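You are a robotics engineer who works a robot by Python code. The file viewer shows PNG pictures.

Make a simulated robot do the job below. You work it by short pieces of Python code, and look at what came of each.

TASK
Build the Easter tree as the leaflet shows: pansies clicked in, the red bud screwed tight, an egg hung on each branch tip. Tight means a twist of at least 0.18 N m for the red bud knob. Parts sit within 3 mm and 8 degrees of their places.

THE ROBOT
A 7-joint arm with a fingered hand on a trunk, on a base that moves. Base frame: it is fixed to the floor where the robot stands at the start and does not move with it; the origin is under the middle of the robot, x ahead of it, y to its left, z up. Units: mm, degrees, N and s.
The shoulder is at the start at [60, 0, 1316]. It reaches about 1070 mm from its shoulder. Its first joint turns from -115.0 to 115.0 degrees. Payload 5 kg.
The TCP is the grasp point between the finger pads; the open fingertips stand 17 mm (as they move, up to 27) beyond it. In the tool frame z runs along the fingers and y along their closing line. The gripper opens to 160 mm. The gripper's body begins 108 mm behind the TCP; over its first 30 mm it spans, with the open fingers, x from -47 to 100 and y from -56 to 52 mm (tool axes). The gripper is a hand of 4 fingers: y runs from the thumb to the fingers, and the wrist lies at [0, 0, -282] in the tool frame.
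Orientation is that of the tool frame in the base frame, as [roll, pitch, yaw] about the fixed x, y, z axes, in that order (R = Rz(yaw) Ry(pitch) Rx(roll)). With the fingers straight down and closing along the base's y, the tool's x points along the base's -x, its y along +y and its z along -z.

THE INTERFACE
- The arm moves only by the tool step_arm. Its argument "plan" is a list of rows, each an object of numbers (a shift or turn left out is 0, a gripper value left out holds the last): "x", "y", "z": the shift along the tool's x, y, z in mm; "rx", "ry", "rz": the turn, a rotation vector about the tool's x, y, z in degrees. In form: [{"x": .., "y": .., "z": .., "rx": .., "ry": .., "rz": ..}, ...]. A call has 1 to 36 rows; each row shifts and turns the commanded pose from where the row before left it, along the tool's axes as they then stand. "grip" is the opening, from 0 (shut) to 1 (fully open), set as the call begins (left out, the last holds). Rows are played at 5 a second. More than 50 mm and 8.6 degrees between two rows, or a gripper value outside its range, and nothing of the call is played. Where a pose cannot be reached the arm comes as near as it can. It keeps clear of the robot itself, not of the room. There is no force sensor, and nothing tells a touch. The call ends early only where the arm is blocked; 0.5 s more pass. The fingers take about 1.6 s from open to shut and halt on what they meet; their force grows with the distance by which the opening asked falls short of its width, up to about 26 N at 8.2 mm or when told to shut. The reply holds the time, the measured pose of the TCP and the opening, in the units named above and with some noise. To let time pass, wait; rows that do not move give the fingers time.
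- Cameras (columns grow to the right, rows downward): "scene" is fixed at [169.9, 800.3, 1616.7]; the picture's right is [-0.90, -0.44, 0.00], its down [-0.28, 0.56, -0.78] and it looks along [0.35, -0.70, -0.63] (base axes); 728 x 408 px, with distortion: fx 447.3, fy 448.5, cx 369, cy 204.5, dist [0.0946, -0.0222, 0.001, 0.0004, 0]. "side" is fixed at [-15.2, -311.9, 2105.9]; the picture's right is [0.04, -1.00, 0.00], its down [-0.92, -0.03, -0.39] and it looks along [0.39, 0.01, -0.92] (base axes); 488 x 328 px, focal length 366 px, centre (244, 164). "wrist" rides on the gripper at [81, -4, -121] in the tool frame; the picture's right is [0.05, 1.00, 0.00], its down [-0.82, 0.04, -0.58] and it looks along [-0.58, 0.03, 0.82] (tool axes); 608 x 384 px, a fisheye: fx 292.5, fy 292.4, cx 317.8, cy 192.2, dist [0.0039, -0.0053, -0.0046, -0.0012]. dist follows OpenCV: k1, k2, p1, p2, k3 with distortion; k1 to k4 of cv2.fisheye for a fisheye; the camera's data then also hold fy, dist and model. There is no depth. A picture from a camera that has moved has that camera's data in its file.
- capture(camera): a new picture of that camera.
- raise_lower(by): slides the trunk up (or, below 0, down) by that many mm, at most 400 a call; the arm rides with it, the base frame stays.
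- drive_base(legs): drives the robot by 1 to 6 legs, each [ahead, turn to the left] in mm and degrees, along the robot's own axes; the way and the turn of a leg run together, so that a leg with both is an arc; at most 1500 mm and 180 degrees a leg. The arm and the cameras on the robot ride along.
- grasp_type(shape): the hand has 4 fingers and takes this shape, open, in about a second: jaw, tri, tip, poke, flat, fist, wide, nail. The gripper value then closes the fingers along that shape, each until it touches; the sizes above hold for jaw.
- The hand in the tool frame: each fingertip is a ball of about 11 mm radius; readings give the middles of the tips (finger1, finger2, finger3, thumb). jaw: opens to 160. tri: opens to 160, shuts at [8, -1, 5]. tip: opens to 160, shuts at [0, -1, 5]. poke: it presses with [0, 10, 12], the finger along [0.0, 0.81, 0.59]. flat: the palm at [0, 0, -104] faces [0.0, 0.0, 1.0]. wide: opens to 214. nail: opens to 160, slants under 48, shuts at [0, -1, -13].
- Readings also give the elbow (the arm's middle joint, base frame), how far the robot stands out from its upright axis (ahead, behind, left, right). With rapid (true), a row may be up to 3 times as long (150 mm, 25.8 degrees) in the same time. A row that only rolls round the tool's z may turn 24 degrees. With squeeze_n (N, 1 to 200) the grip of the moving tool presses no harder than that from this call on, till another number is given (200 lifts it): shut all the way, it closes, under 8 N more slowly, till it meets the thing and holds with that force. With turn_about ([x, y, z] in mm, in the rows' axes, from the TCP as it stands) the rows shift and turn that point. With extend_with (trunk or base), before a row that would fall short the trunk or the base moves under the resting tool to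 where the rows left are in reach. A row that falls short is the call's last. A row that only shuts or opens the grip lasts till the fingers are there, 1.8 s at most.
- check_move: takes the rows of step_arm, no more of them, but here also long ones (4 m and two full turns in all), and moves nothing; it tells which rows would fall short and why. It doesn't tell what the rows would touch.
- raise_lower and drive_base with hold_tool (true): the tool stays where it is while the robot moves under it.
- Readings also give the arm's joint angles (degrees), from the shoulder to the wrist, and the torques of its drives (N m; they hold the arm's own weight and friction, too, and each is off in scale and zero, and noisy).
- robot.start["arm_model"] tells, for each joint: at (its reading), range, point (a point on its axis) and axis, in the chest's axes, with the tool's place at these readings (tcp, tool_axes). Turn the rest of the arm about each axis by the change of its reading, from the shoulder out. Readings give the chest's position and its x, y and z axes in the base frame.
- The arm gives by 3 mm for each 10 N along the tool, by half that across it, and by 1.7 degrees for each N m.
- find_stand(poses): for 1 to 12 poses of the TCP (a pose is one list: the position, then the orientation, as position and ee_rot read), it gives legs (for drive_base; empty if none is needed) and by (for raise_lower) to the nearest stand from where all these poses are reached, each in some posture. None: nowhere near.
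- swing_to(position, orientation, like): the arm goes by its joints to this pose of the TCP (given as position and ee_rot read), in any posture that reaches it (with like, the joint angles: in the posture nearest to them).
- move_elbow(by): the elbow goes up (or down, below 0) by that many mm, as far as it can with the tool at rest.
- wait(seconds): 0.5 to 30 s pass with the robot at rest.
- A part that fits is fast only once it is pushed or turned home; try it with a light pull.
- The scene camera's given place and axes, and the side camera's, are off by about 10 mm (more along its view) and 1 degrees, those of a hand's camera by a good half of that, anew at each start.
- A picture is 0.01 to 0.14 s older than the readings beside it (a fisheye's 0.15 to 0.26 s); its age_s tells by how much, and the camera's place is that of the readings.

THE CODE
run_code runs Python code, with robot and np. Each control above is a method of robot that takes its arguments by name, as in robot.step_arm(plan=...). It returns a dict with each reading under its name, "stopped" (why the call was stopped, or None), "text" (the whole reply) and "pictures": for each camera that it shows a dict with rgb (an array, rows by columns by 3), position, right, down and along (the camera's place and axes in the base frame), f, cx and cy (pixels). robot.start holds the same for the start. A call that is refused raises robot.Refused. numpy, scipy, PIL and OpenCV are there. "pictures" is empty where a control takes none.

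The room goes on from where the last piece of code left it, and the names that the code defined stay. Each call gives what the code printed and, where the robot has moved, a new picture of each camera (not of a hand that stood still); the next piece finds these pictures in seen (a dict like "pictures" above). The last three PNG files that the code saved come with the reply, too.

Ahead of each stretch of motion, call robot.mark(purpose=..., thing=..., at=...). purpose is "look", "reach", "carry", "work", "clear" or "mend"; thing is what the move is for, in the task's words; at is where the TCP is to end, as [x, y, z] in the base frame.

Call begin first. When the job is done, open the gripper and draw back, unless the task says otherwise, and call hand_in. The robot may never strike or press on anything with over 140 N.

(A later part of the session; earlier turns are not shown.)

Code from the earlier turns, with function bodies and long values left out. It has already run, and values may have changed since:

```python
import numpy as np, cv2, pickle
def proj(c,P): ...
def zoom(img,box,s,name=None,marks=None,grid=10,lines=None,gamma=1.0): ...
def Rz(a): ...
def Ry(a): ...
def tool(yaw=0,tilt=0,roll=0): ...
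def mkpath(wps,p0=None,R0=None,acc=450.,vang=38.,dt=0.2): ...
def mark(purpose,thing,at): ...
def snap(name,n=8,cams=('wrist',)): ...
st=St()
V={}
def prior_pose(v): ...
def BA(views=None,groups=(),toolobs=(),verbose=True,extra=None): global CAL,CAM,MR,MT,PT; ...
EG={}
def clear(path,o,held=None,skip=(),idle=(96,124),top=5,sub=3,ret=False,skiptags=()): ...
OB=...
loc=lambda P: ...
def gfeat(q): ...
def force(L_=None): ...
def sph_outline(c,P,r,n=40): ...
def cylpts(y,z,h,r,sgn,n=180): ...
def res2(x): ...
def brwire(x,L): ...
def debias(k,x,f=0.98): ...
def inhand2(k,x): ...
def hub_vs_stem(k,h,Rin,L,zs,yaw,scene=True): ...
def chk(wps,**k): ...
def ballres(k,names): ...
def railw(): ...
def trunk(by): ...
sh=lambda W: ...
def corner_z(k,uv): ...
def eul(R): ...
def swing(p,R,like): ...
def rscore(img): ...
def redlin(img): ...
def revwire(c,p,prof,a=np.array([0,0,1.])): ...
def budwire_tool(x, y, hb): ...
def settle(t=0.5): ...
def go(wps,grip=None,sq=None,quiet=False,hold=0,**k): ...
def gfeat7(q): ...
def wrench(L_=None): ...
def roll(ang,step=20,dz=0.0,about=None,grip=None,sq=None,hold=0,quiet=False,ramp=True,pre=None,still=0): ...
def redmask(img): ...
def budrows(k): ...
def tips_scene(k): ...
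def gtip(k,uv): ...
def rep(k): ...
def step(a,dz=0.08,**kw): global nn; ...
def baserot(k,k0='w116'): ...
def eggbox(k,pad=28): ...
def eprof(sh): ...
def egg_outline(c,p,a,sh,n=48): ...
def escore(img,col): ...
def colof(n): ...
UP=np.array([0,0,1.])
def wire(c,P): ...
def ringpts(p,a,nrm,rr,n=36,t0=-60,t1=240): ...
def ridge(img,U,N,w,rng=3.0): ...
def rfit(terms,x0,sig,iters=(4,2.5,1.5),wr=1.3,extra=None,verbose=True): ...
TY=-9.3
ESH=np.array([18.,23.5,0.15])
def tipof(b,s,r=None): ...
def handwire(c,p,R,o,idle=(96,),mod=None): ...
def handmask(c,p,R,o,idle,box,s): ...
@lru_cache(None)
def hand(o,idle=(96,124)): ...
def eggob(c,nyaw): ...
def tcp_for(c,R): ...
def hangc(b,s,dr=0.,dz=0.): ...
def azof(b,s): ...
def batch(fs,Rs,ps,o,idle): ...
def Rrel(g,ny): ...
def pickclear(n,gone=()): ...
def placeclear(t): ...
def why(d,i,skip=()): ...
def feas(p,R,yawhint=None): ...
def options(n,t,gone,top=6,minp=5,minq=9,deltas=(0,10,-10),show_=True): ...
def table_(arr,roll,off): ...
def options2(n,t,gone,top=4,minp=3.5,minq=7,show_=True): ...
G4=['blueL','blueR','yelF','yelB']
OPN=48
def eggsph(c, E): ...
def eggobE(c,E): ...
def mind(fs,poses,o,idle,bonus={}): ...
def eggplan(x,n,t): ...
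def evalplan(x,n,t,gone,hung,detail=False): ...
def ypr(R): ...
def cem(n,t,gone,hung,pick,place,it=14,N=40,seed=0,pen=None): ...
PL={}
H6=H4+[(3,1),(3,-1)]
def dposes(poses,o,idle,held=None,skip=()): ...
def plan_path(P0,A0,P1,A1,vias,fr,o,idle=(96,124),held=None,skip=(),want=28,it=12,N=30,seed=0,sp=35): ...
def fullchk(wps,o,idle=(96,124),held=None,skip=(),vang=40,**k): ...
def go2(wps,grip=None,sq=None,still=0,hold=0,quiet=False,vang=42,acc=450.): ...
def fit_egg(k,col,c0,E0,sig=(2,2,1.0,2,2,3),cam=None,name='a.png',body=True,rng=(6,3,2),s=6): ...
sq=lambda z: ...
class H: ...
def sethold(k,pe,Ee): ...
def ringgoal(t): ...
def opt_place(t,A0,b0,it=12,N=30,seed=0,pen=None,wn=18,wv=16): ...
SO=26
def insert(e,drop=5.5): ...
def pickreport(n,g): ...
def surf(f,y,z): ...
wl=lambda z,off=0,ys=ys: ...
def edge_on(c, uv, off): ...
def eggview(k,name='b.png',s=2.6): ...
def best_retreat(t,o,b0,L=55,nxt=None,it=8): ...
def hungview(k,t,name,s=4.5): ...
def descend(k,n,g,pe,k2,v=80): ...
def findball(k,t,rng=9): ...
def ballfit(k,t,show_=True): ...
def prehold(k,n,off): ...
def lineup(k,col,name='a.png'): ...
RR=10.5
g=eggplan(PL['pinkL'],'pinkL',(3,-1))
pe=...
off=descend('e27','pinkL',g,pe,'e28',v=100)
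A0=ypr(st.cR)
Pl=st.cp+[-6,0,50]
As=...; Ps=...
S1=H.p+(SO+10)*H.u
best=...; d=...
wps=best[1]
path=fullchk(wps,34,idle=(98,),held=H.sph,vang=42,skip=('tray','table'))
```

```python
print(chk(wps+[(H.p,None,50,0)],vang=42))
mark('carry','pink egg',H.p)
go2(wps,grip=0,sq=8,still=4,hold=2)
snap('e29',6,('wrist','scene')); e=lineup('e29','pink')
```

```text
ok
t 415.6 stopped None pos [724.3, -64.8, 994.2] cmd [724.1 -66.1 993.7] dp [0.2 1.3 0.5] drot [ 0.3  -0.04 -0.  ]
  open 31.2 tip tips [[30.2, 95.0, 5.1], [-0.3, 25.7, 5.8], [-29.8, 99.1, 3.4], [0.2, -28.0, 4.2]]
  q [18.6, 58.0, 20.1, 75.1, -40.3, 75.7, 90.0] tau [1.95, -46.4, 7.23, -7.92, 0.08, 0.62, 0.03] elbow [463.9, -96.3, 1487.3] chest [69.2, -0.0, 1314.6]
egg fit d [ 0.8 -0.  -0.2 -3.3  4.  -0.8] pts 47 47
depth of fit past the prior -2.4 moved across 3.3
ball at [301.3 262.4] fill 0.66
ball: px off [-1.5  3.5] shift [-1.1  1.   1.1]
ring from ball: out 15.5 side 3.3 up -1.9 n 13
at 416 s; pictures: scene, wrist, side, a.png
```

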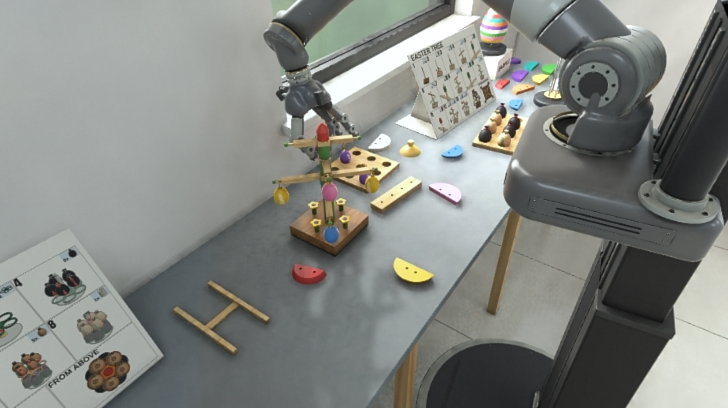

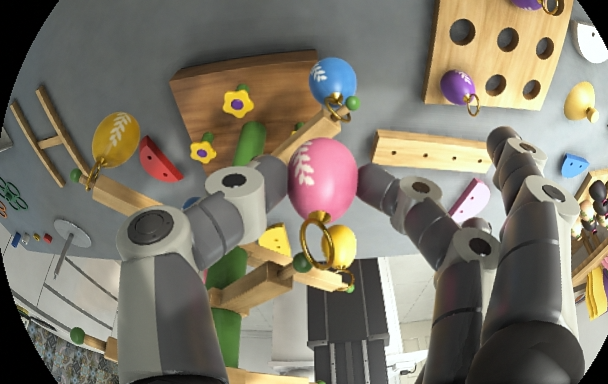

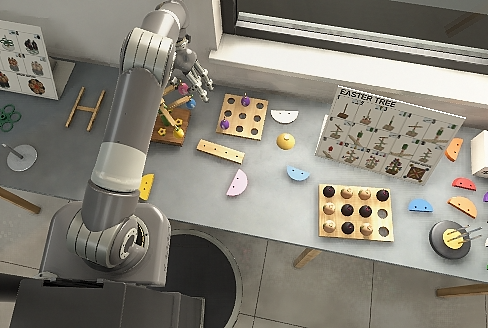

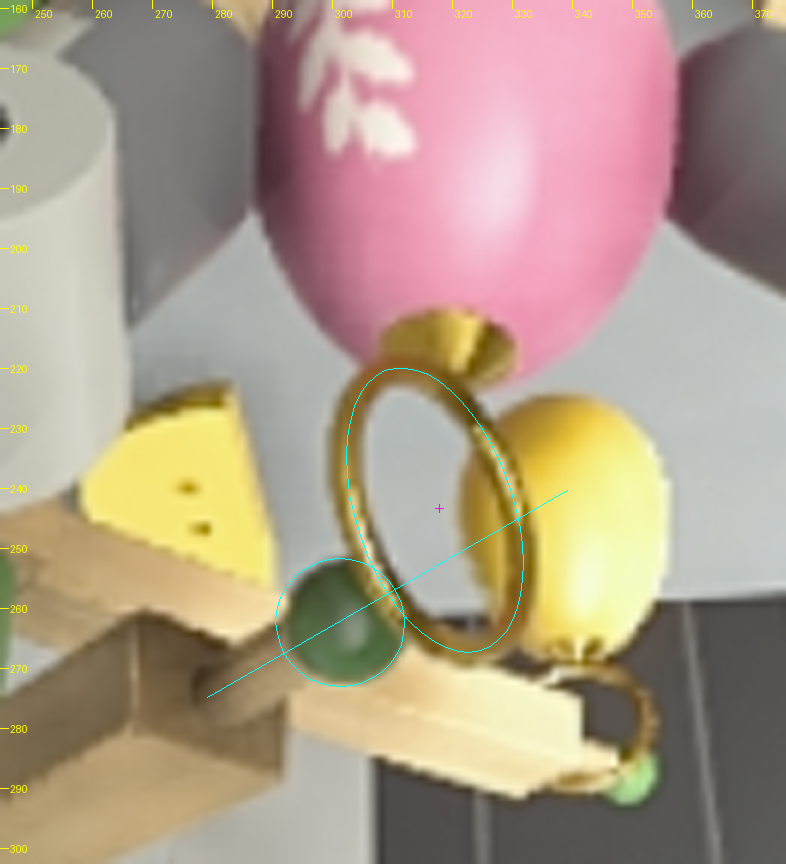

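```python
v=np.cross(UP,H.u); insert(16.0*H.u+3.7*v-1.2*UP,drop=5.0)
snap('e30',6,('wrist','scene')); print(wrench())
zoom(V['e30']['rgb'],(275,205,370,295),9,'b.png',grid=10,gamma=0.7)
```

```text
t 417.1 stopped None pos [705.3, -46.3, 991.5] cmd [704.9 -46.1 989.9] dp [ 0.4 -0.2  1.6] drot [ 0.3  -0.04  0.1 ]
  open 31.2 tip tips [[30.2, 95.0, 5.1], [-0.3, 25.7, 5.8], [-29.8, 99.1, 3.4], [0.2, -28.0, 4.2]]
  q [17.9, 55.8, 20.4, 80.4, -39.0, 72.0, 93.4] tau [1.99, -46.23, 7.22, -7.17, -0.04, 0.59, 0.05] elbow [461.1, -93.4, 1505.9] chest [69.1, 0.2, 1314.7]
('F on hand', array([ 0.4,  0.3, -0.8]), 'Mz', np.float64(-0.08), 'res7', np.float64(-0.09))
at 417 s; pictures: scene, wrist, side, b.png
```

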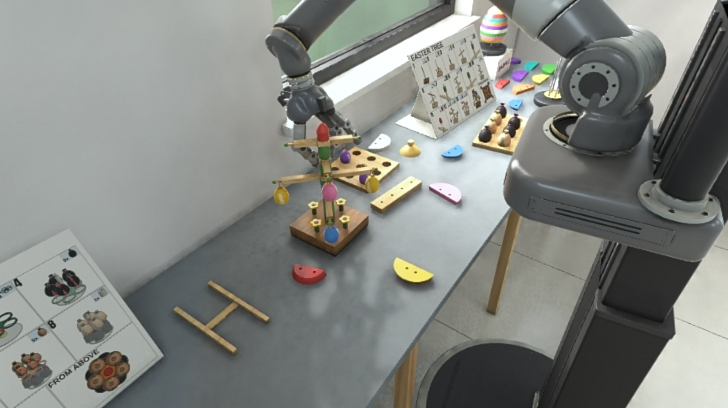

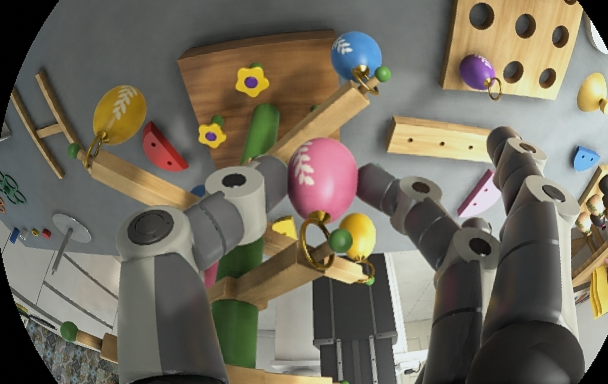

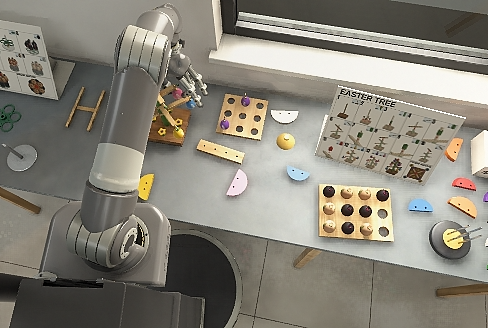

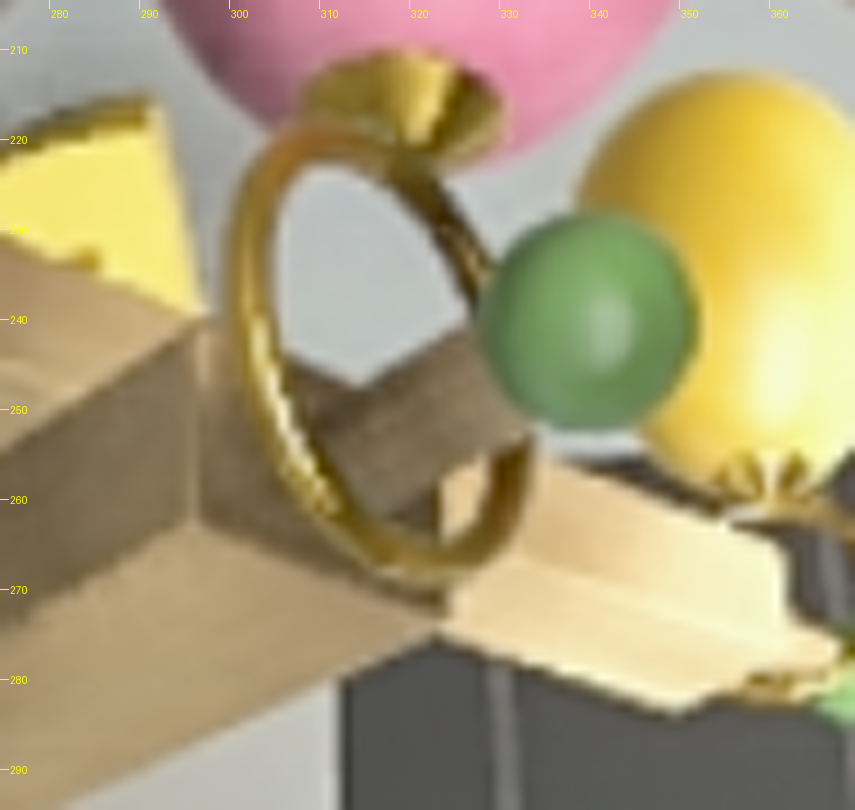

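```python
OB['hung3-1']=eggob(hangc(3,-1),azof(3,-1)); G6=G4+['pinkF','pinkL']
PL['purpB']=cem('purpB',(4,-1),G6,H6,(122,-14,-5),(255,-16,0),it=16,pen=lambda x:0.0)
g=eggplan(PL['purpB'],'purpB',(4,-1)); pickreport('purpB',g)
PL['purpF']=cem('purpF',(4,1),G6+['purpB'],H6+[(4,-1)],(268,3,0),(225,3,0),it=10)
g2=eggplan(PL['purpF'],'purpF',(4,1)); pickreport('purpF',g2)
PL['purpBa']=cem('purpB',(4,1),G6+['purpF'],H6+[(4,-1)],(330,18,0),(272,18,0),it=14)
g3=eggplan(PL['purpBa'],'purpB',(4,1)); pickreport('purpB',g3)
```

```text
purpB (4, -1) cost 2.09 pick [122. -27.   5.] appr [-0.18 -0.03] place [254. -31.  11.] dev [ 2.  6. -7.] ret [0.84 0.24 0.48]
   pick [(7.4, 'tray', 'ttip'), (8.0, 'tray', 'ttip'), (9.7, 'own', 'ftip')]
   place [(19.8, 'br4', 'fd'), (22.1, 'br3', 'idle30'), (22.6, 'br3', 'idle30')] own 4.6 n 9 v 6
   q [ -6.  78. -33.  76.  15.  21. 126.] [ 52.  35.  34. 128.  41.  21. -54.]
clear [(1.4, 'tray', 'ttip', np.float64(1.0)), (5.7, 'egg_purpB', 'ftip', np.float64(1.0)), (15.1, 'table', 'ttip', np.float64(1.0)), (16.9, 'sill', 'cam', np.float64(1.0)), (17.2, 'wall', 'tm', np.float64(1.0)), (41.1, 'egg_purpF', 'idleP-30', np.float64(1.0)), (61.8, 'white', 'idle30', np.float64(1.0)), (69.0, 'br3', 'wrist', np.float64(1.0))]
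clear [(1.2, 'tray', 'idle-30', np.float64(0.0)), (9.7, 'sill', 'tm', np.float64(1.0)), (14.9, 'table', 'idle-30', np.float64(0.0)), (18.3, 'wall', 'tm', np.float64(0.0)), (41.0, 'egg_purpF', 'idleP-30', np.float64(0.0)), (46.2, 'white', 'idle30', np.float64(0.0))]
purpF (4, 1) cost 0.80 pick [268.   7.   0.] appr [0.05 0.12] place [222.   5.   1.] dev [-1. -1. -1.] ret [0.71 0.2  0.67]
   pick [(9.3, 'own', 'ftip'), (10.2, 'tray', 'ttip'), (10.5, 'tray', 'ftip')]
   place [(21.3, 'br4', 'td'), (23.8, 'br4', 'ftip'), (33.5, 'wall', 'idle30')] own 8.1 n 2 v 2
   q [  6.  65. -17.  92.  14.  28. -38.] [-13.  45.  -8.  88. -13.  59.  37.]
clear [(4.5, 'tray', 'ftip', np.float64(1.0)), (5.3, 'egg_purpF', 'ftip', np.float64(1.0)), (17.9, 'table', 'ttip', np.float64(1.0)), (25.9, 'egg_purpB', 'idle-30', np.float64(1.0)), (34.2, 'hung1-1', 'cam', np.float64(1.0)), (34.6, 'hung3-1', 'cam', np.float64(0.29)), (34.7, 'br1', 'cam', np.float64(1.0)), (38.6, 'rack', 'td', np.float64(1.0))]
clear [(4.2, 'tray', 'ttip', np.float64(0.0)), (17.9, 'table', 'ttip', np.float64(0.0)), (19.5, 'egg_purpB', 'idle-30', np.float64(0.0)), (34.2, 'hung1-1', 'cam', np.float64(0.0)), (34.7, 'br1', 'cam', np.float64(0.0)), (37.2, 'hung3-1', 'cam', np.float64(0.14))]
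purpB (4, 1) cost 2.29 pick [333.  35.   4.] appr [-0.16  0.05] place [272.  28.   4.] dev [  7.  -3. -16.] ret [ 0.57  0.79 -0.23]
   pick [(8.0, 'tray', 'ttip'), (8.4, 'tray', 'ttip'), (9.5, 'own', 'ftip')]
   place [(16.0, 'br4', 'td'), (18.7, 'br3', 'ttip'), (22.8, 'br4', 'td')] own 8.1 n 16 v 7
   q [  36.   69.   13.   92.   18.  -18. -109.] [-37.  49. -25.  92. -27.  55.  10.]
clear [(2.0, 'tray', 'ttip', np.float64(1.0)), (5.5, 'egg_purpB', 'ftip', np.float64(1.0)), (7.4, 'egg_purpF', 'cam', np.float64(1.0)), (15.7, 'table', 'ttip', np.float64(1.0)), (18.4, 'wall', 'idle-30', np.float64(1.0)), (27.5, 'sill', 'idle-30', np.float64(0.0)), (62.2, 'white', 'tm', np.float64(1.0)), (71.0, 'hung1-1', 'idle30', np.float64(0.0))]
clear [(0.4, 'tray', 'idle30', np.float64(0.0)), (7.4, 'egg_purpF', 'cam', np.float64(0.0)), (8.7, 'table', 'idle30', np.float64(0.0)), (9.3, 'sill', 'idle-30', np.float64(1.0)), (15.3, 'wall', 'idle-30', np.float64(0.0)), (65.0, 'white', 'tm', np.float64(0.0))]
at 417 s; pictures: none, as the robot has not moved
```

```python
x=PL['purpB'].copy(); x[:5]=[122,-21,1.5,-0.15,0.0]; PL['purpB']=x
g=eggplan(x,'purpB',(4,-1)); pickreport('purpB',g); P1=g['p1']+52*g['a']
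b=best_retreat((3,-1),52,H.b,nxt=[0.1,-1,0.2]); Pr=st.cp+55*b
Ps,As=plan_path(Pr,H.A,P1,x[:3],[[735,-160,1020],[745,-270,935]],[0.4,0.95],OPN+4,idle=(124,),sp=16,it=20,N=32,want=30)
wr=[(Pr,None,130,0)]
wps=[(Ps[1],tool(*As[1]),220,50),(Ps[2],tool(*As[2]),200,25),(P1,g['R1'],110,0)]
path=mkpath(wps,p0=Pr,R0=H.R,vang=42); print(dposes(path,OPN+4,(124,)).round(0),chk(wr+wps+[(g['p1'],None,80,0)],vang=42)); clear(path,OPN+4,idle=(124,))
```

```text
clear [(3.5, 'tray', 'ttip', np.float64(1.0)), (5.4, 'egg_purpB', 'ftip', np.float64(1.0)), (12.1, 'sill', 'cam', np.float64(1.0)), (16.8, 'wall', 'tm', np.float64(1.0)), (17.2, 'table', 'ttip', np.float64(1.0)), (50.5, 'white', 'idle30', np.float64(1.0)), (51.9, 'egg_purpF', 'idleP-30', np.float64(1.0)), (63.3, 'dome', 'idle30', np.float64(1.0))]
clear [(-1.0, 'tray', 'idle-30', np.float64(0.0)), (9.4, 'sill', 'tm', np.float64(0.93)), (12.7, 'table', 'idle-30', np.float64(0.0)), (18.0, 'wall', 'tm', np.float64(0.0)), (37.6, 'white', 'idle30', np.float64(0.0)), (51.5, 'egg_purpF', 'idleP-30', np.float64(0.0))]
retreat [ 0.53 -0.13  0.84] [ 8.  10.4 15.3 18.2 24.6] [(17.9, 'br3', 'ftip'), (20.2, 'wall', 'cam'), (22.4, 'bud', 'palm')]
T 1.8 L 281 [23. 29. 33. 34. 34. 34. 34. 34. 31. 22.]
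[[734.0, -53.0, 1036.0], [743.0, -81.0, 1010.0], [759.0, -235.0, 919.0], [767.0, -288.0, 887.0]] [[164.0, 13.0, 3.0], [149.0, 1.0, 2.0], [129.0, -16.0, 2.0], [122.0, -21.0, 2.0]]
[20. 21. 24. 29. 33. 34. 34. 34. 34. 32. 25. 20. 15.] ok
clear [(15.3, 'egg_purpB', 'ttip', np.float64(1.0)), (19.4, 'sill', 'tm', np.float64(1.0)), (20.2, 'wall', 'cam', np.float64(0.0)), (21.1, 'br3', 'ftip', np.float64(0.0)), (23.7, 'hung3-1', 'ttip', np.float64(0.14))]
at 417 s; pictures: scene, wrist, side
```

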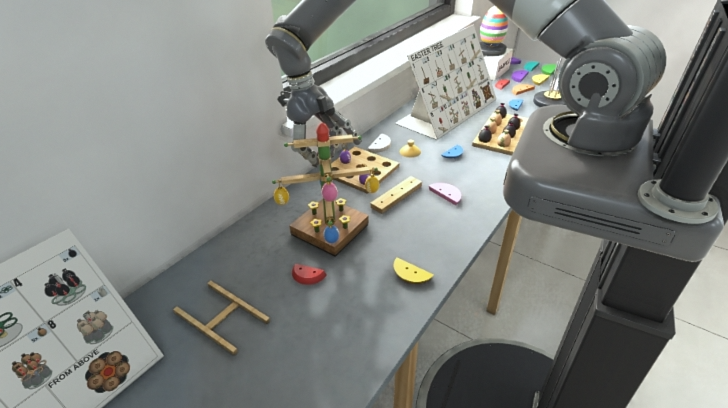

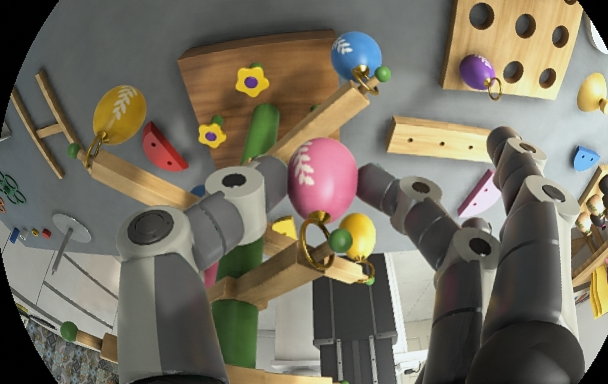

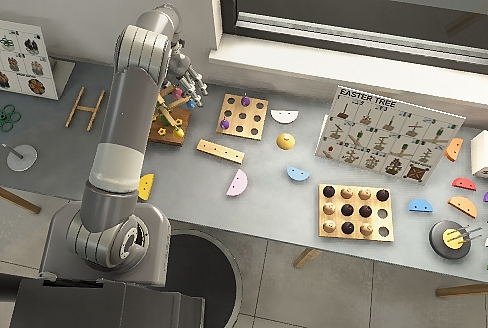

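```python
x[:5]=[122,-18.5,2,-0.12,0.0]; g=eggplan(x,'purpB',(4,-1)); g['p1'][2]+=0.5; pickreport('purpB',g); P1=g['p1']+52*g['a']
Pr=st.cp+46*b; wr=[(Pr,None,130,0)]
wps=[([744,-88,1016],tool(149,1,2),220,50),([757,-240,925],tool(128,-15,2),200,25),(P1,g['R1'],110,0)]
path=mkpath(wps,p0=Pr,R0=H.R,vang=42); d=dposes(path,OPN+4,(124,)); ok=chk(wr+wps+[(g['p1'],None,80,0)],vang=42); print(d.round(0),ok)
if ok=='ok' and d[:-2].min()>16:
    mark('clear','pink egg',Pr)
    go2(wr,grip=52/160,still=3,hold=1)
    snap('e31',1,('wrist','scene')); hungview('e31',(3,-1),'c.png')
    mark('reach','purple egg',g['p1'])
    go2(wps,grip=OPN/160,hold=2)
    snap('e32',6); pe,Ee=fit_egg('e32','purp',EG['purpB'],Rz(TY)@Ry(3.0)@Rz(90)); eggview('e32'); print(wrench())
```

```text
clear [(3.7, 'tray', 'ttip', np.float64(1.0)), (5.5, 'egg_purpB', 'ftip', np.float64(1.0)), (7.0, 'sill', 'cam', np.float64(1.0)), (14.9, 'wall', 'tm', np.float64(1.0)), (17.4, 'table', 'ttip', np.float64(1.0)), (50.4, 'white', 'idle30', np.float64(1.0)), (56.1, 'egg_purpF', 'idleP-30', np.float64(1.0)), (63.3, 'dome', 'idle30', np.float64(1.0))]
clear [(1.5, 'tray', 'idle-30', np.float64(0.0)), (7.0, 'sill', 'cam', np.float64(0.0)), (15.2, 'table', 'idle-30', np.float64(0.0)), (15.6, 'wall', 'cam', np.float64(0.0)), (37.4, 'white', 'idle30', np.float64(0.0)), (55.5, 'egg_purpF', 'idleP-30', np.float64(0.0))]
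[18. 20. 21. 28. 32. 33. 32. 33. 33. 31. 23. 17. 16.] ok
t 419.8 stopped None pos [731.6, -54.0, 1030.8] cmd [ 729.4  -52.2 1028.3] dp [ 2.2 -1.8  2.5] drot [ 0.3  -0.04 -0.  ]
  open 50.7 tip tips [[30.2, 123.8, -15.7], [-0.7, 35.7, 7.3], [-29.9, 124.4, -15.2], [-0.1, -39.3, 4.2]]
  q [16.9, 55.4, 19.7, 73.8, -39.8, 79.9, 88.4] tau [1.37, -46.18, 6.51, -8.07, -0.07, 0.59, 0.13] elbow [455.1, -80.8, 1504.5] chest [69.2, 0.1, 1314.7]
t 422.7 stopped None pos [770.5, -289.0, 886.5] cmd [ 769.1 -288.3  887.7] dp [ 1.4 -0.7 -1.2] drot [-0.05  0.08 -0.03]
  open 47.2 tip tips [[30.2, 123.8, -15.7], [0.2, 34.0, 5.8], [-29.9, 124.4, -15.2], [-0.4, -37.4, 4.1]]
  q [18.2, 64.9, -1.4, 77.6, -35.1, 31.3, 145.0] tau [1.19, -49.44, 1.28, -7.55, -0.31, -0.18, 0.01] elbow [477.3, -111.7, 1443.0] chest [68.2, -0.5, 1315.2]
egg fit d [ 0.5 -1.3 -0.2  0.4  0.1 -2. ] pts 53 35
('F on hand', array([ 0.7, -0.6, -1.3]), 'Mz', np.float64(-0.14), 'res7', np.float64(-0.12))
at 423 s; pictures: scene, wrist, side, c.png, a.png, b.png
```

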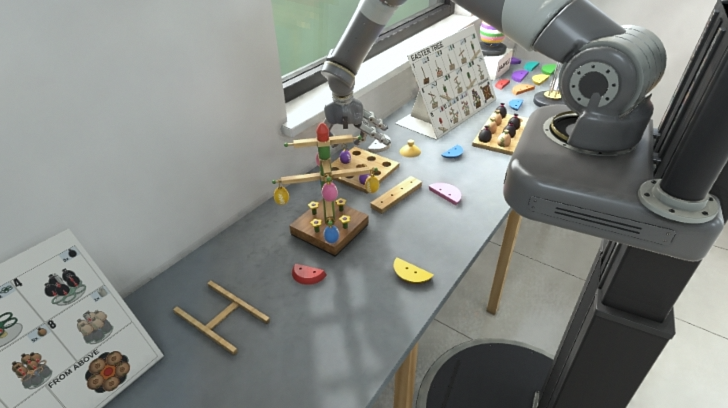

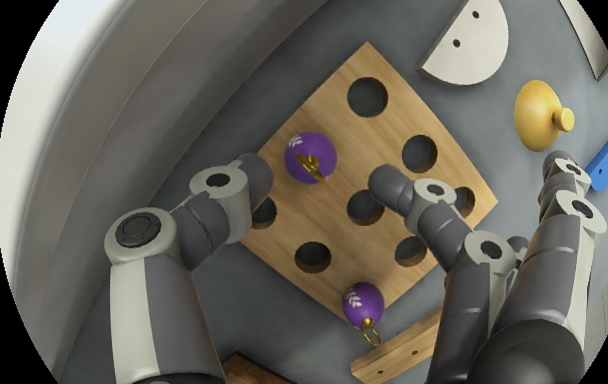

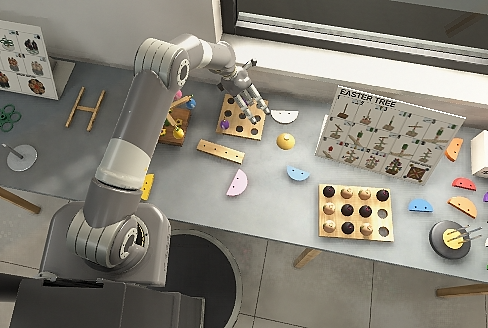

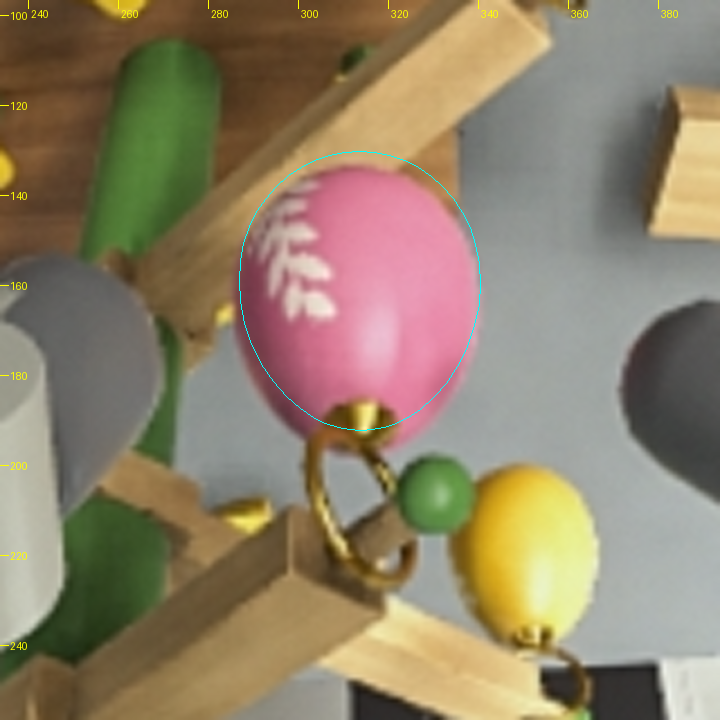

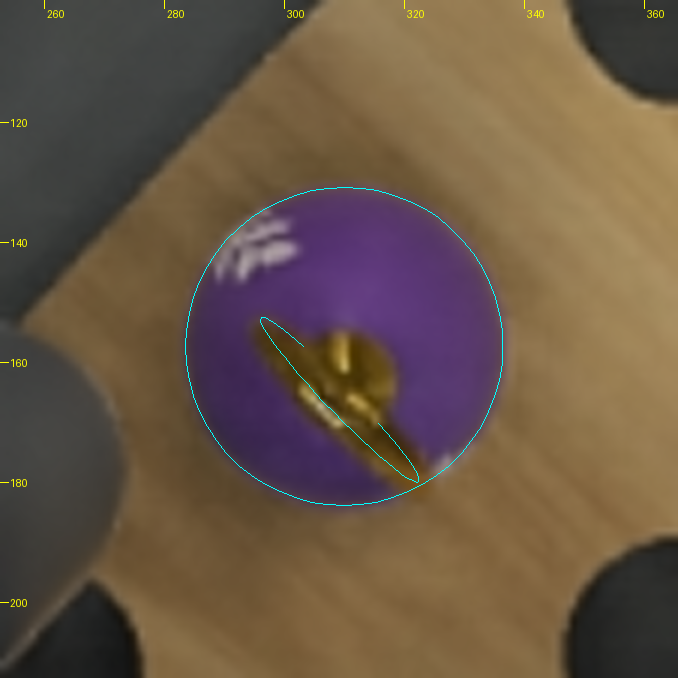

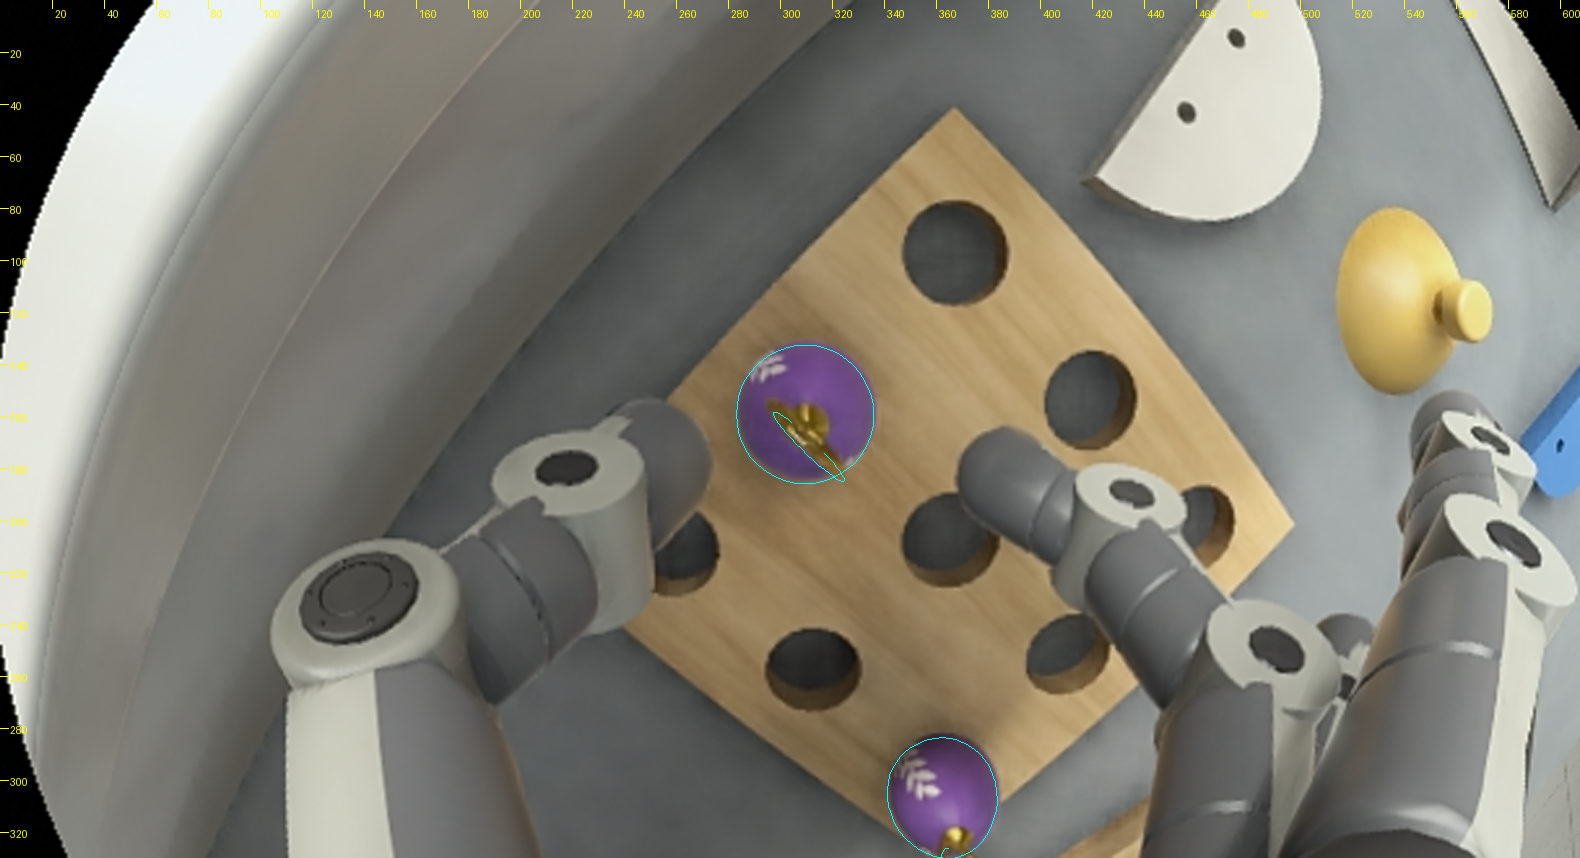

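```python
x[:3]=[122,-20,2]; g=eggplan(x,'purpB',(4,-1)); g['p1'][2]+=0.7
off=descend('e32','purpB',g,pe,'e33',v=80)
prehold('e33','purpB',off); print(H.c,H.ring)
opt_place((4,-1),[255,-22,6],g['b'],wn=14,wv=14,it=14,N=30)
A0=ypr(st.cR); Pl=st.cp+[-12,0,45]; S1=H.p+(SO+10)*H.u
Ps,As=plan_path(Pl,A0,S1,H.A,[[700,-270,960],[590,-150,1040]],[0.25,0.8],34,idle=(98,),held=H.sph,sp=16,it=22,N=32,want=32)
wps=[(st.cp+[-1.5,0,14],st.cR,55,6),(Pl,st.cR,150,18)]+[(Ps[i],tool(*As[i]),220,bl) for i,bl in ((1,70),(2,50))]+[(S1,H.R,160,6),(H.p+SO*H.u,H.R,60,0)]
path=fullchk(wps,34,idle=(98,),held=H.sph,vang=42,skip=('tray','table')); d=dposes(path,34,(98,),H.sph); print(d.round(0)); print(chk(wps+[(H.p,None,50,0)],vang=42))
```

```text
target [ 775.3 -288.5  835.6] planned [ 775.3 -288.2  835.9]
t 424.2 stopped None pos [774.9, -288.4, 836.3] cmd [ 775.3 -288.5  835.6] dp [-0.4  0.1  0.7] drot [0.25 0.16 0.1 ]
  open 47.2 tip tips [[30.2, 123.8, -15.7], [0.2, 34.0, 5.8], [-29.9, 124.4, -15.2], [-0.4, -37.4, 4.1]]
  q [16.2, 71.7, -4.1, 73.3, -34.0, 27.4, 148.3] tau [1.66, -49.78, 0.47, -7.13, -0.27, -0.26, 0.07] elbow [495.1, -107.0, 1398.5] chest [68.2, -0.5, 1315.2]
egg fit d [ 0.  -0.5  0.2 -0.2 -1.   0.1] pts 53 42
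egg off the pinch: base [ 0.2  0.5 -0.7] tool [-0.6 -0.5  0.5] ('F on hand', array([ 0.1,  0.1, -0.1]), 'Mz', np.float64(-0.07), 'res7', np.float64(-0.06))
[-1.19511025  0.46676107  6.16727498] [ 12.16445041   0.7310434  -28.65717468]
   place [256. -25.   8.] [(17.0, 'br3', 'idle30'), (17.5, 'br3', 'idle30'), (19.1, 'br4', 'fd'), (21.7, 'hung3-1', 'idle30')] own 3.6 n 9 v 9 ret [0.81 0.49 0.32] [-0.38 -0.87  0.32]
T 3.4 L 349 [38. 57. 49. 41. 46. 60. 57. 47. 36. 33. 30. 22.]
[[763.0, -289.0, 881.0], [698.0, -214.0, 943.0], [618.0, -119.0, 1021.0], [575.0, -49.0, 1042.0]] [[122.0, -20.0, 2.0], [168.0, -22.0, 4.0], [225.0, -24.0, 7.0], [256.0, -25.0, 8.0]]
clear [(9.2, 'br4', 'held', np.float64(1.0)), (9.4, 'sill', 'cam', np.float64(0.0)), (16.8, 'wall', 'tm', np.float64(0.0)), (25.5, 'br2', 'held', np.float64(0.88)), (25.5, 'br3', 'idle30', np.float64(1.0))]
21 rows ok
[-9. -1. 17. 34. 48. 59. 48. 42. 42. 49. 59. 62. 51. 44. 37. 36. 31. 29. 27. 22. 15.  9.]
ok
at 424 s; pictures: scene, wrist, side, a.png
```

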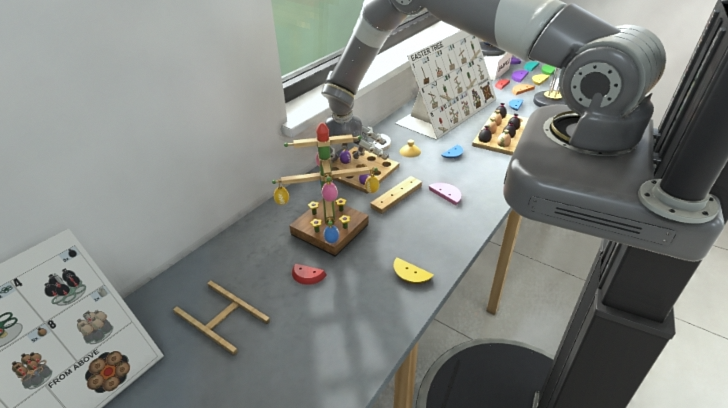

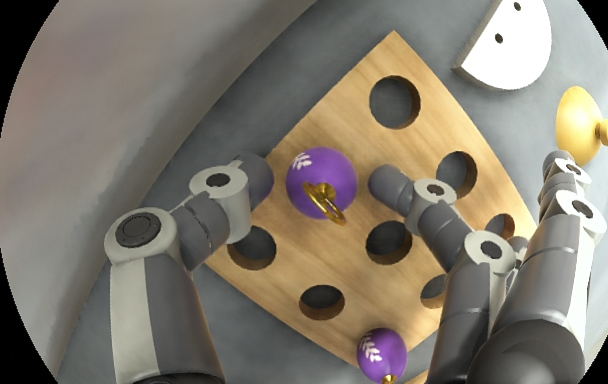

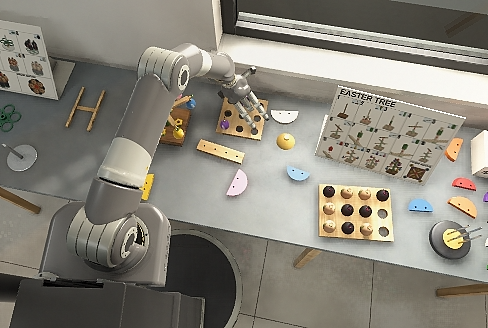

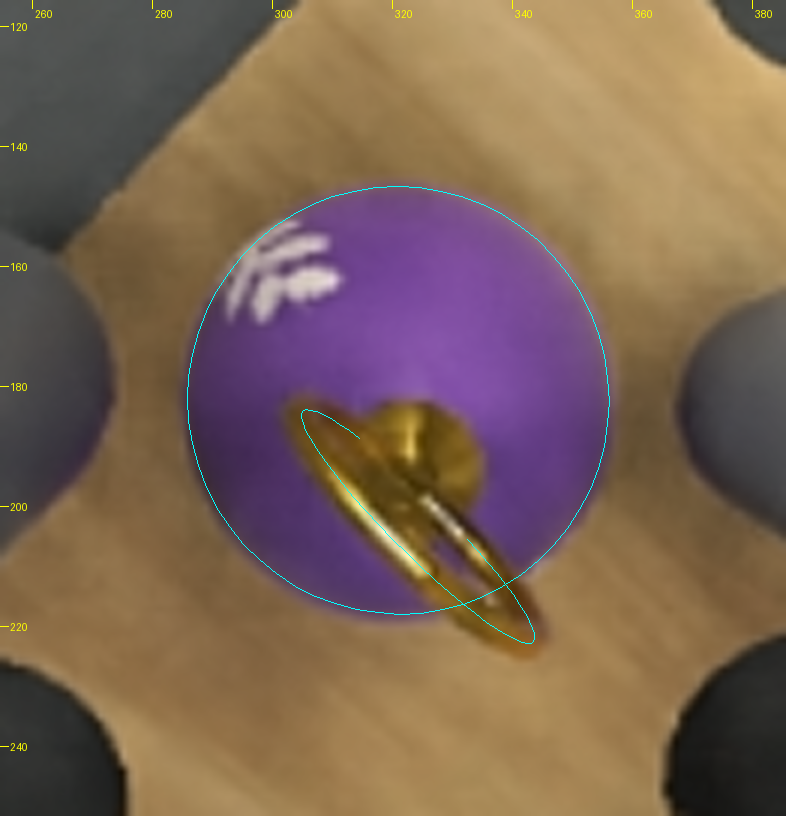

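```python
wps=[(st.cp+[-1.5,0,14],st.cR,55,6),(Pl,st.cR,150,18),([690,-220,950],tool(168,-20,4),220,70),([608,-125,1028],tool(228,-22,7),220,50),(S1,H.R,160,6),(H.p+SO*H.u,H.R,60,0)]
path=fullchk(wps,34,idle=(98,),held=H.sph,vang=42,skip=('tray','table')); d=dposes(path,34,(98,),H.sph); print(d.round(0))
if d[3:-3].min()>22 and chk(wps+[(H.p,None,50,0)],vang=42)=='ok':
    mark('carry','purple egg',H.p)
    go2(wps,grip=0,sq=8,still=3,hold=2)
    snap('e34',6,('wrist','scene')); e=lineup('e34','purp')
    c=CAM['S']; pa,Ra=prior_pose(V['e34']); rc=pa+Ra@H.ring0; E=Ra@H.E0
    zoom(V['e34_scene']['rgb'],(330,110,400,175),12,'b.png',grid=10,lines=[proj(c,ringpts(rc,E[:,2],E[:,0],RR,48,0,360)[0]),wire(c,egg_outline(c,pa+Ra@H.c0,E[:,2],ESH)[0])],marks=proj(c,tipof(4,-1)))
```

```text
clear [(9.2, 'br4', 'held', np.float64(1.0)), (9.4, 'sill', 'cam', np.float64(0.0)), (16.8, 'wall', 'tm', np.float64(0.0)), (25.5, 'br3', 'idle30', np.float64(1.0)), (26.9, 'br2', 'held', np.float64(0.9))]
21 rows ok
[-9. -1. 16. 34. 49. 59. 49. 44. 45. 52. 63. 68. 59. 50. 45. 46. 40. 35. 30. 23. 15.  9.]
t 430.7 stopped None pos [586.1, -43.4, 1041.4] cmd [ 583.1  -42.9 1042.4] dp [ 3.  -0.5 -1. ] drot [ 0.18  0.22 -0.08]
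  open 31.5 tip tips [[30.4, 94.1, 4.7], [-0.4, 26.0, 6.2], [-30.2, 94.7, 5.7], [0.7, -28.2, 4.4]]
  q [77.7, 56.4, 67.3, 127.5, -63.2, 34.6, 30.4] tau [2.18, -27.45, 14.81, -2.87, 0.16, -0.77, -0.04] elbow [236.2, -316.6, 1517.5] chest [69.1, -0.7, 1315.6]
egg fit d [-0.9 -0.3 -0.6  0.4 -0.7 -0.8] pts 43 45
depth of fit past the prior 0.6 moved across 1.5
ball at [348.5 173.9] fill 0.89
ball: px off [3.5 1.5] shift [ 1.2 -0.9  0.2]
ring from ball: out 15.7 side 0.2 up -0.8 n 10
at 431 s; pictures: scene, wrist, side, a.png, b.png
```

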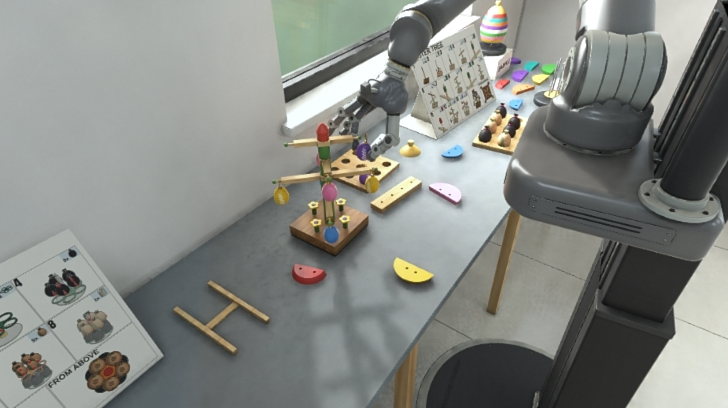

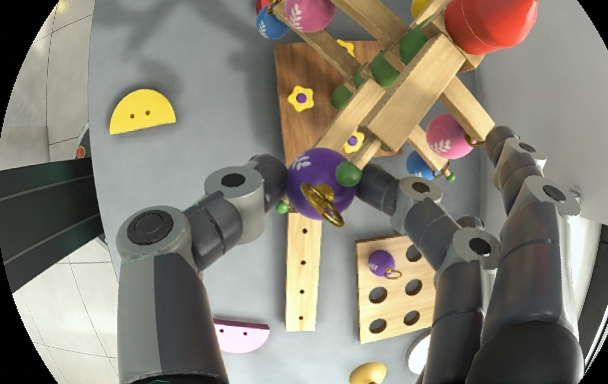

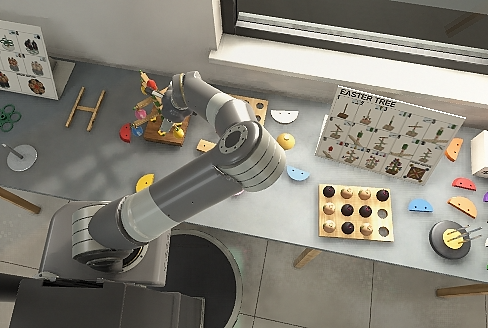

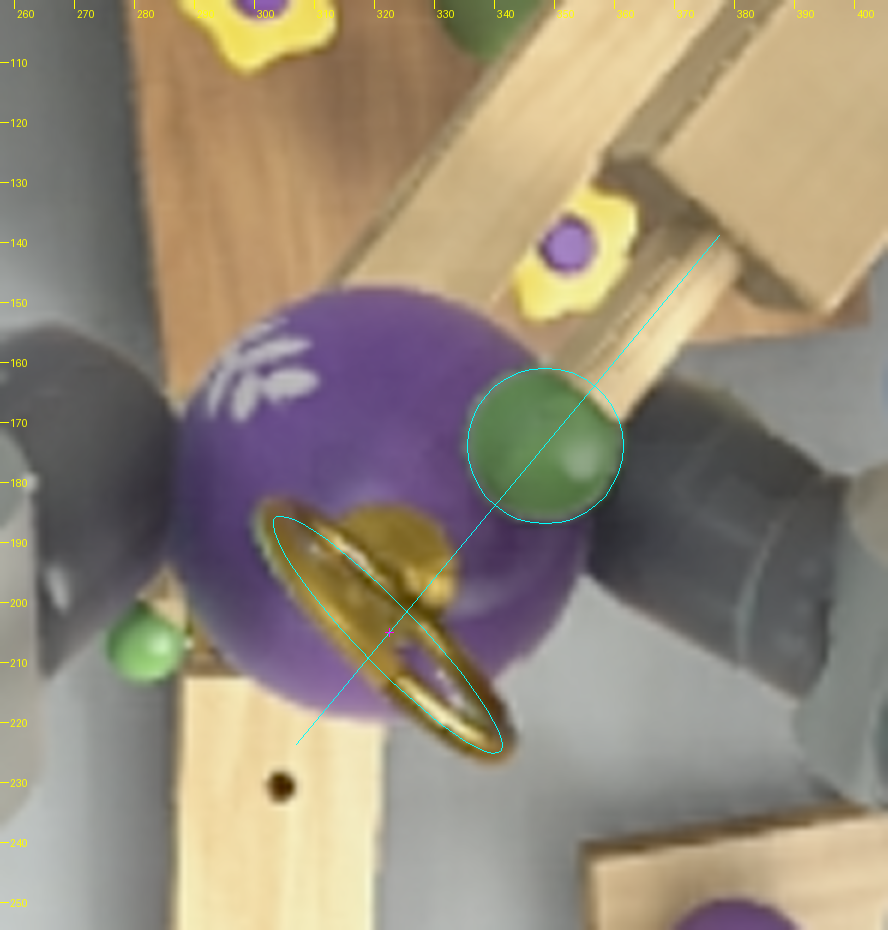

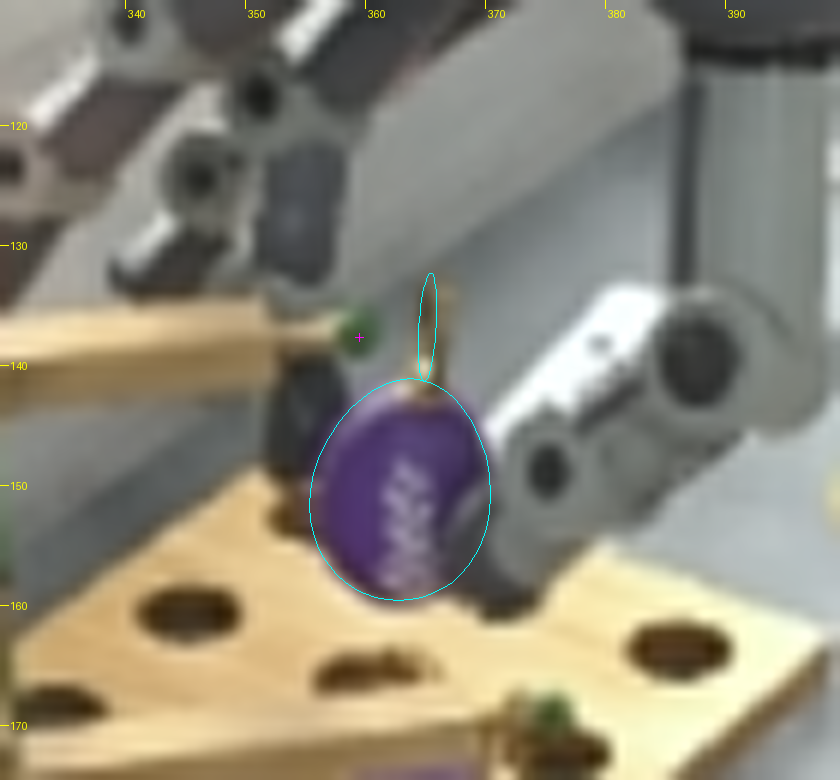

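```python
v=np.cross(UP,H.u); insert(15.7*H.u+0.2*v-1.5*UP,drop=5.0)
snap('e35',6,('wrist','scene')); print(wrench())
zoom(V['e35']['rgb'],(280,160,370,255),9,'b.png',grid=10,gamma=0.7)
```

```text
t 432.2 stopped None pos [605.9, -25.8, 1038.6] cmd [ 605.1  -26.9 1038.9] dp [ 0.8  1.1 -0.3] drot [ 0.18  0.22 -0.08]
  open 31.5 tip tips [[30.4, 94.1, 4.7], [-0.4, 26.0, 6.2], [-30.2, 94.7, 5.7], [0.7, -28.2, 4.4]]
  q [72.8, 56.6, 65.8, 125.1, -63.2, 33.7, 33.1] tau [1.94, -28.96, 15.31, -2.75, 0.12, -0.79, 0.05] elbow [262.0, -304.5, 1517.0] chest [69.3, -0.5, 1315.6]
('F on hand', array([ 0.7,  0.7, -2.9]), 'Mz', np.float64(-0.18), 'res7', np.float64(-0.13))
at 432 s; pictures: scene, wrist, side, b.png
```

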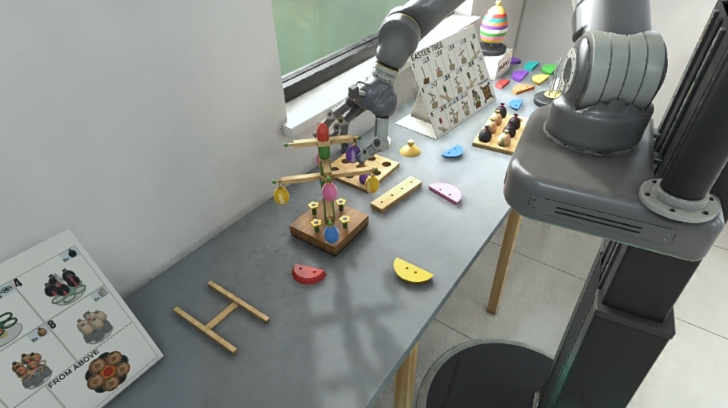

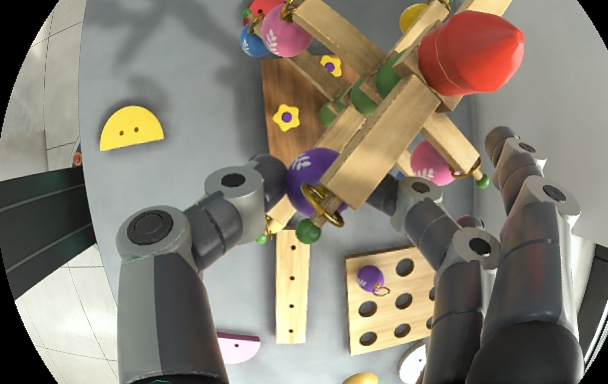

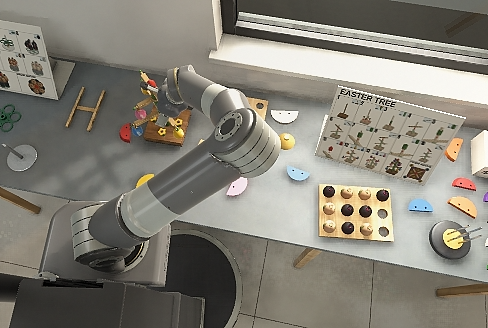

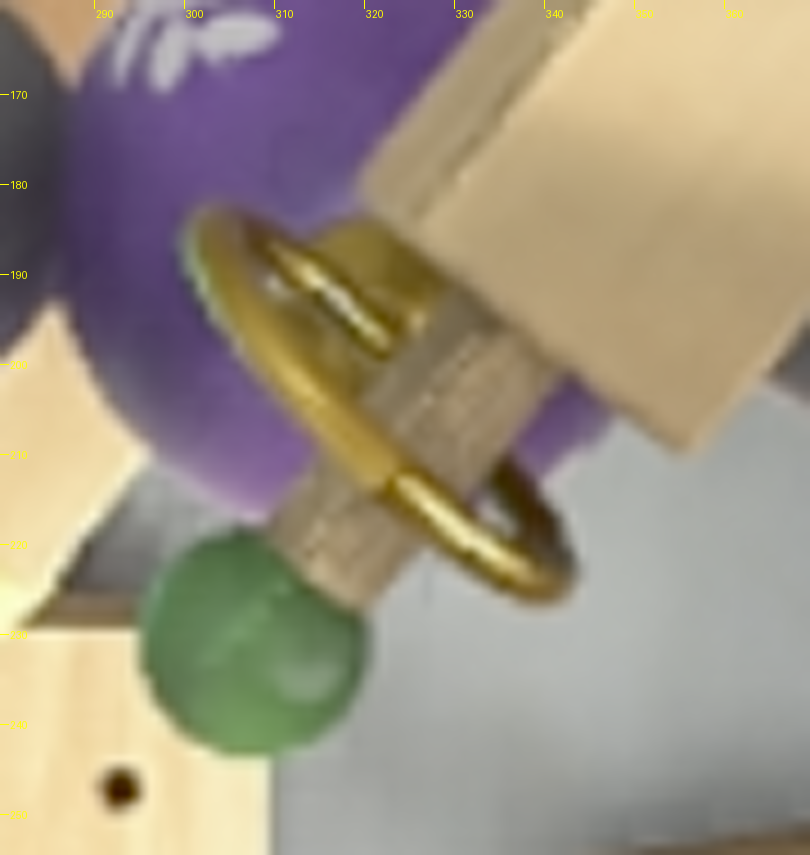

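```python
OB['hung4-1']=eggob(hangc(4,-1),azof(4,-1))
x=PL['purpF'].copy(); x[:5]=[266,6,0,-0.05,-0.05]; PL['purpF']=x
g=eggplan(x,'purpF',(4,1)); pickreport('purpF',g); P1=g['p1']+52*g['a']
b=best_retreat((4,-1),56,H.b,nxt=[0,-1,-0.2]); Pr=st.cp+55*b
Ps,As=plan_path(Pr,H.A,P1,x[:3],[[590,-160,1020],[650,-225,925]],[0.2,0.9],OPN+6,idle=(124,),sp=14,it=20,N=32,want=30)
wr=[(Pr,None,130,0)]
wps=[(Ps[1],tool(*As[1]),220,50),(Ps[2],tool(*As[2]),200,25),(P1,g['R1'],110,0)]
path=mkpath(wps,p0=Pr,R0=H.R,vang=42); print(dposes(path,OPN+6,(124,)).round(0),chk(wr+wps+[(g['p1'],None,80,0)],vang=42)); clear(path,OPN+6,idle=(124,))
```

```text
clear [(4.4, 'tray', 'ftip', np.float64(1.0)), (5.3, 'egg_purpF', 'ftip', np.float64(1.0)), (18.1, 'table', 'ttip', np.float64(1.0)), (32.3, 'hung1-1', 'cam', np.float64(1.0)), (33.0, 'br1', 'cam', np.float64(1.0)), (37.9, 'hung3-1', 'cam', np.float64(0.86)), (38.6, 'rack', 'td', np.float64(1.0)), (48.7, 'br3', 'cam', np.float64(0.0))]
clear [(4.4, 'tray', 'ttip', np.float64(0.0)), (17.9, 'table', 'idle30', np.float64(0.0)), (32.3, 'hung1-1', 'cam', np.float64(0.0)), (33.0, 'br1', 'cam', np.float64(0.0)), (37.2, 'hung3-1', 'cam', np.float64(0.14)), (43.4, 'rack', 'tm', np.float64(0.0))]
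retreat [-0.55 -0.78  0.3 ] [ 7.8 11.7 14.8 19.3 29.4] [(19.5, 'br3', 'idle30'), (21.9, 'hung3-1', 'idle-30'), (26.1, 'br4', 'ftip')]
T 1.3 L 241 [38. 31. 41. 39. 41. 42. 26. 18.]
[[575.0, -70.0, 1056.0], [602.0, -118.0, 1009.0], [661.0, -195.0, 914.0], [664.0, -213.0, 887.0]] [[256.0, -25.0, 8.0], [259.0, -16.0, 6.0], [264.0, 1.0, 1.0], [266.0, 6.0, 0.0]]
[29. 32. 36. 31. 43. 38. 50. 29. 17. 15.] ok
clear [(15.2, 'egg_purpF', 'ftip', np.float64(1.0)), (28.9, 'hung4-1', 'ftip', np.float64(0.0)), (29.8, 'br2', 'ttip', np.float64(0.3)), (35.9, 'br4', 'ftip', np.float64(0.0)), (36.2, 'hung2-1', 'ttip', np.float64(0.3))]
at 432 s; pictures: scene, wrist, side
```

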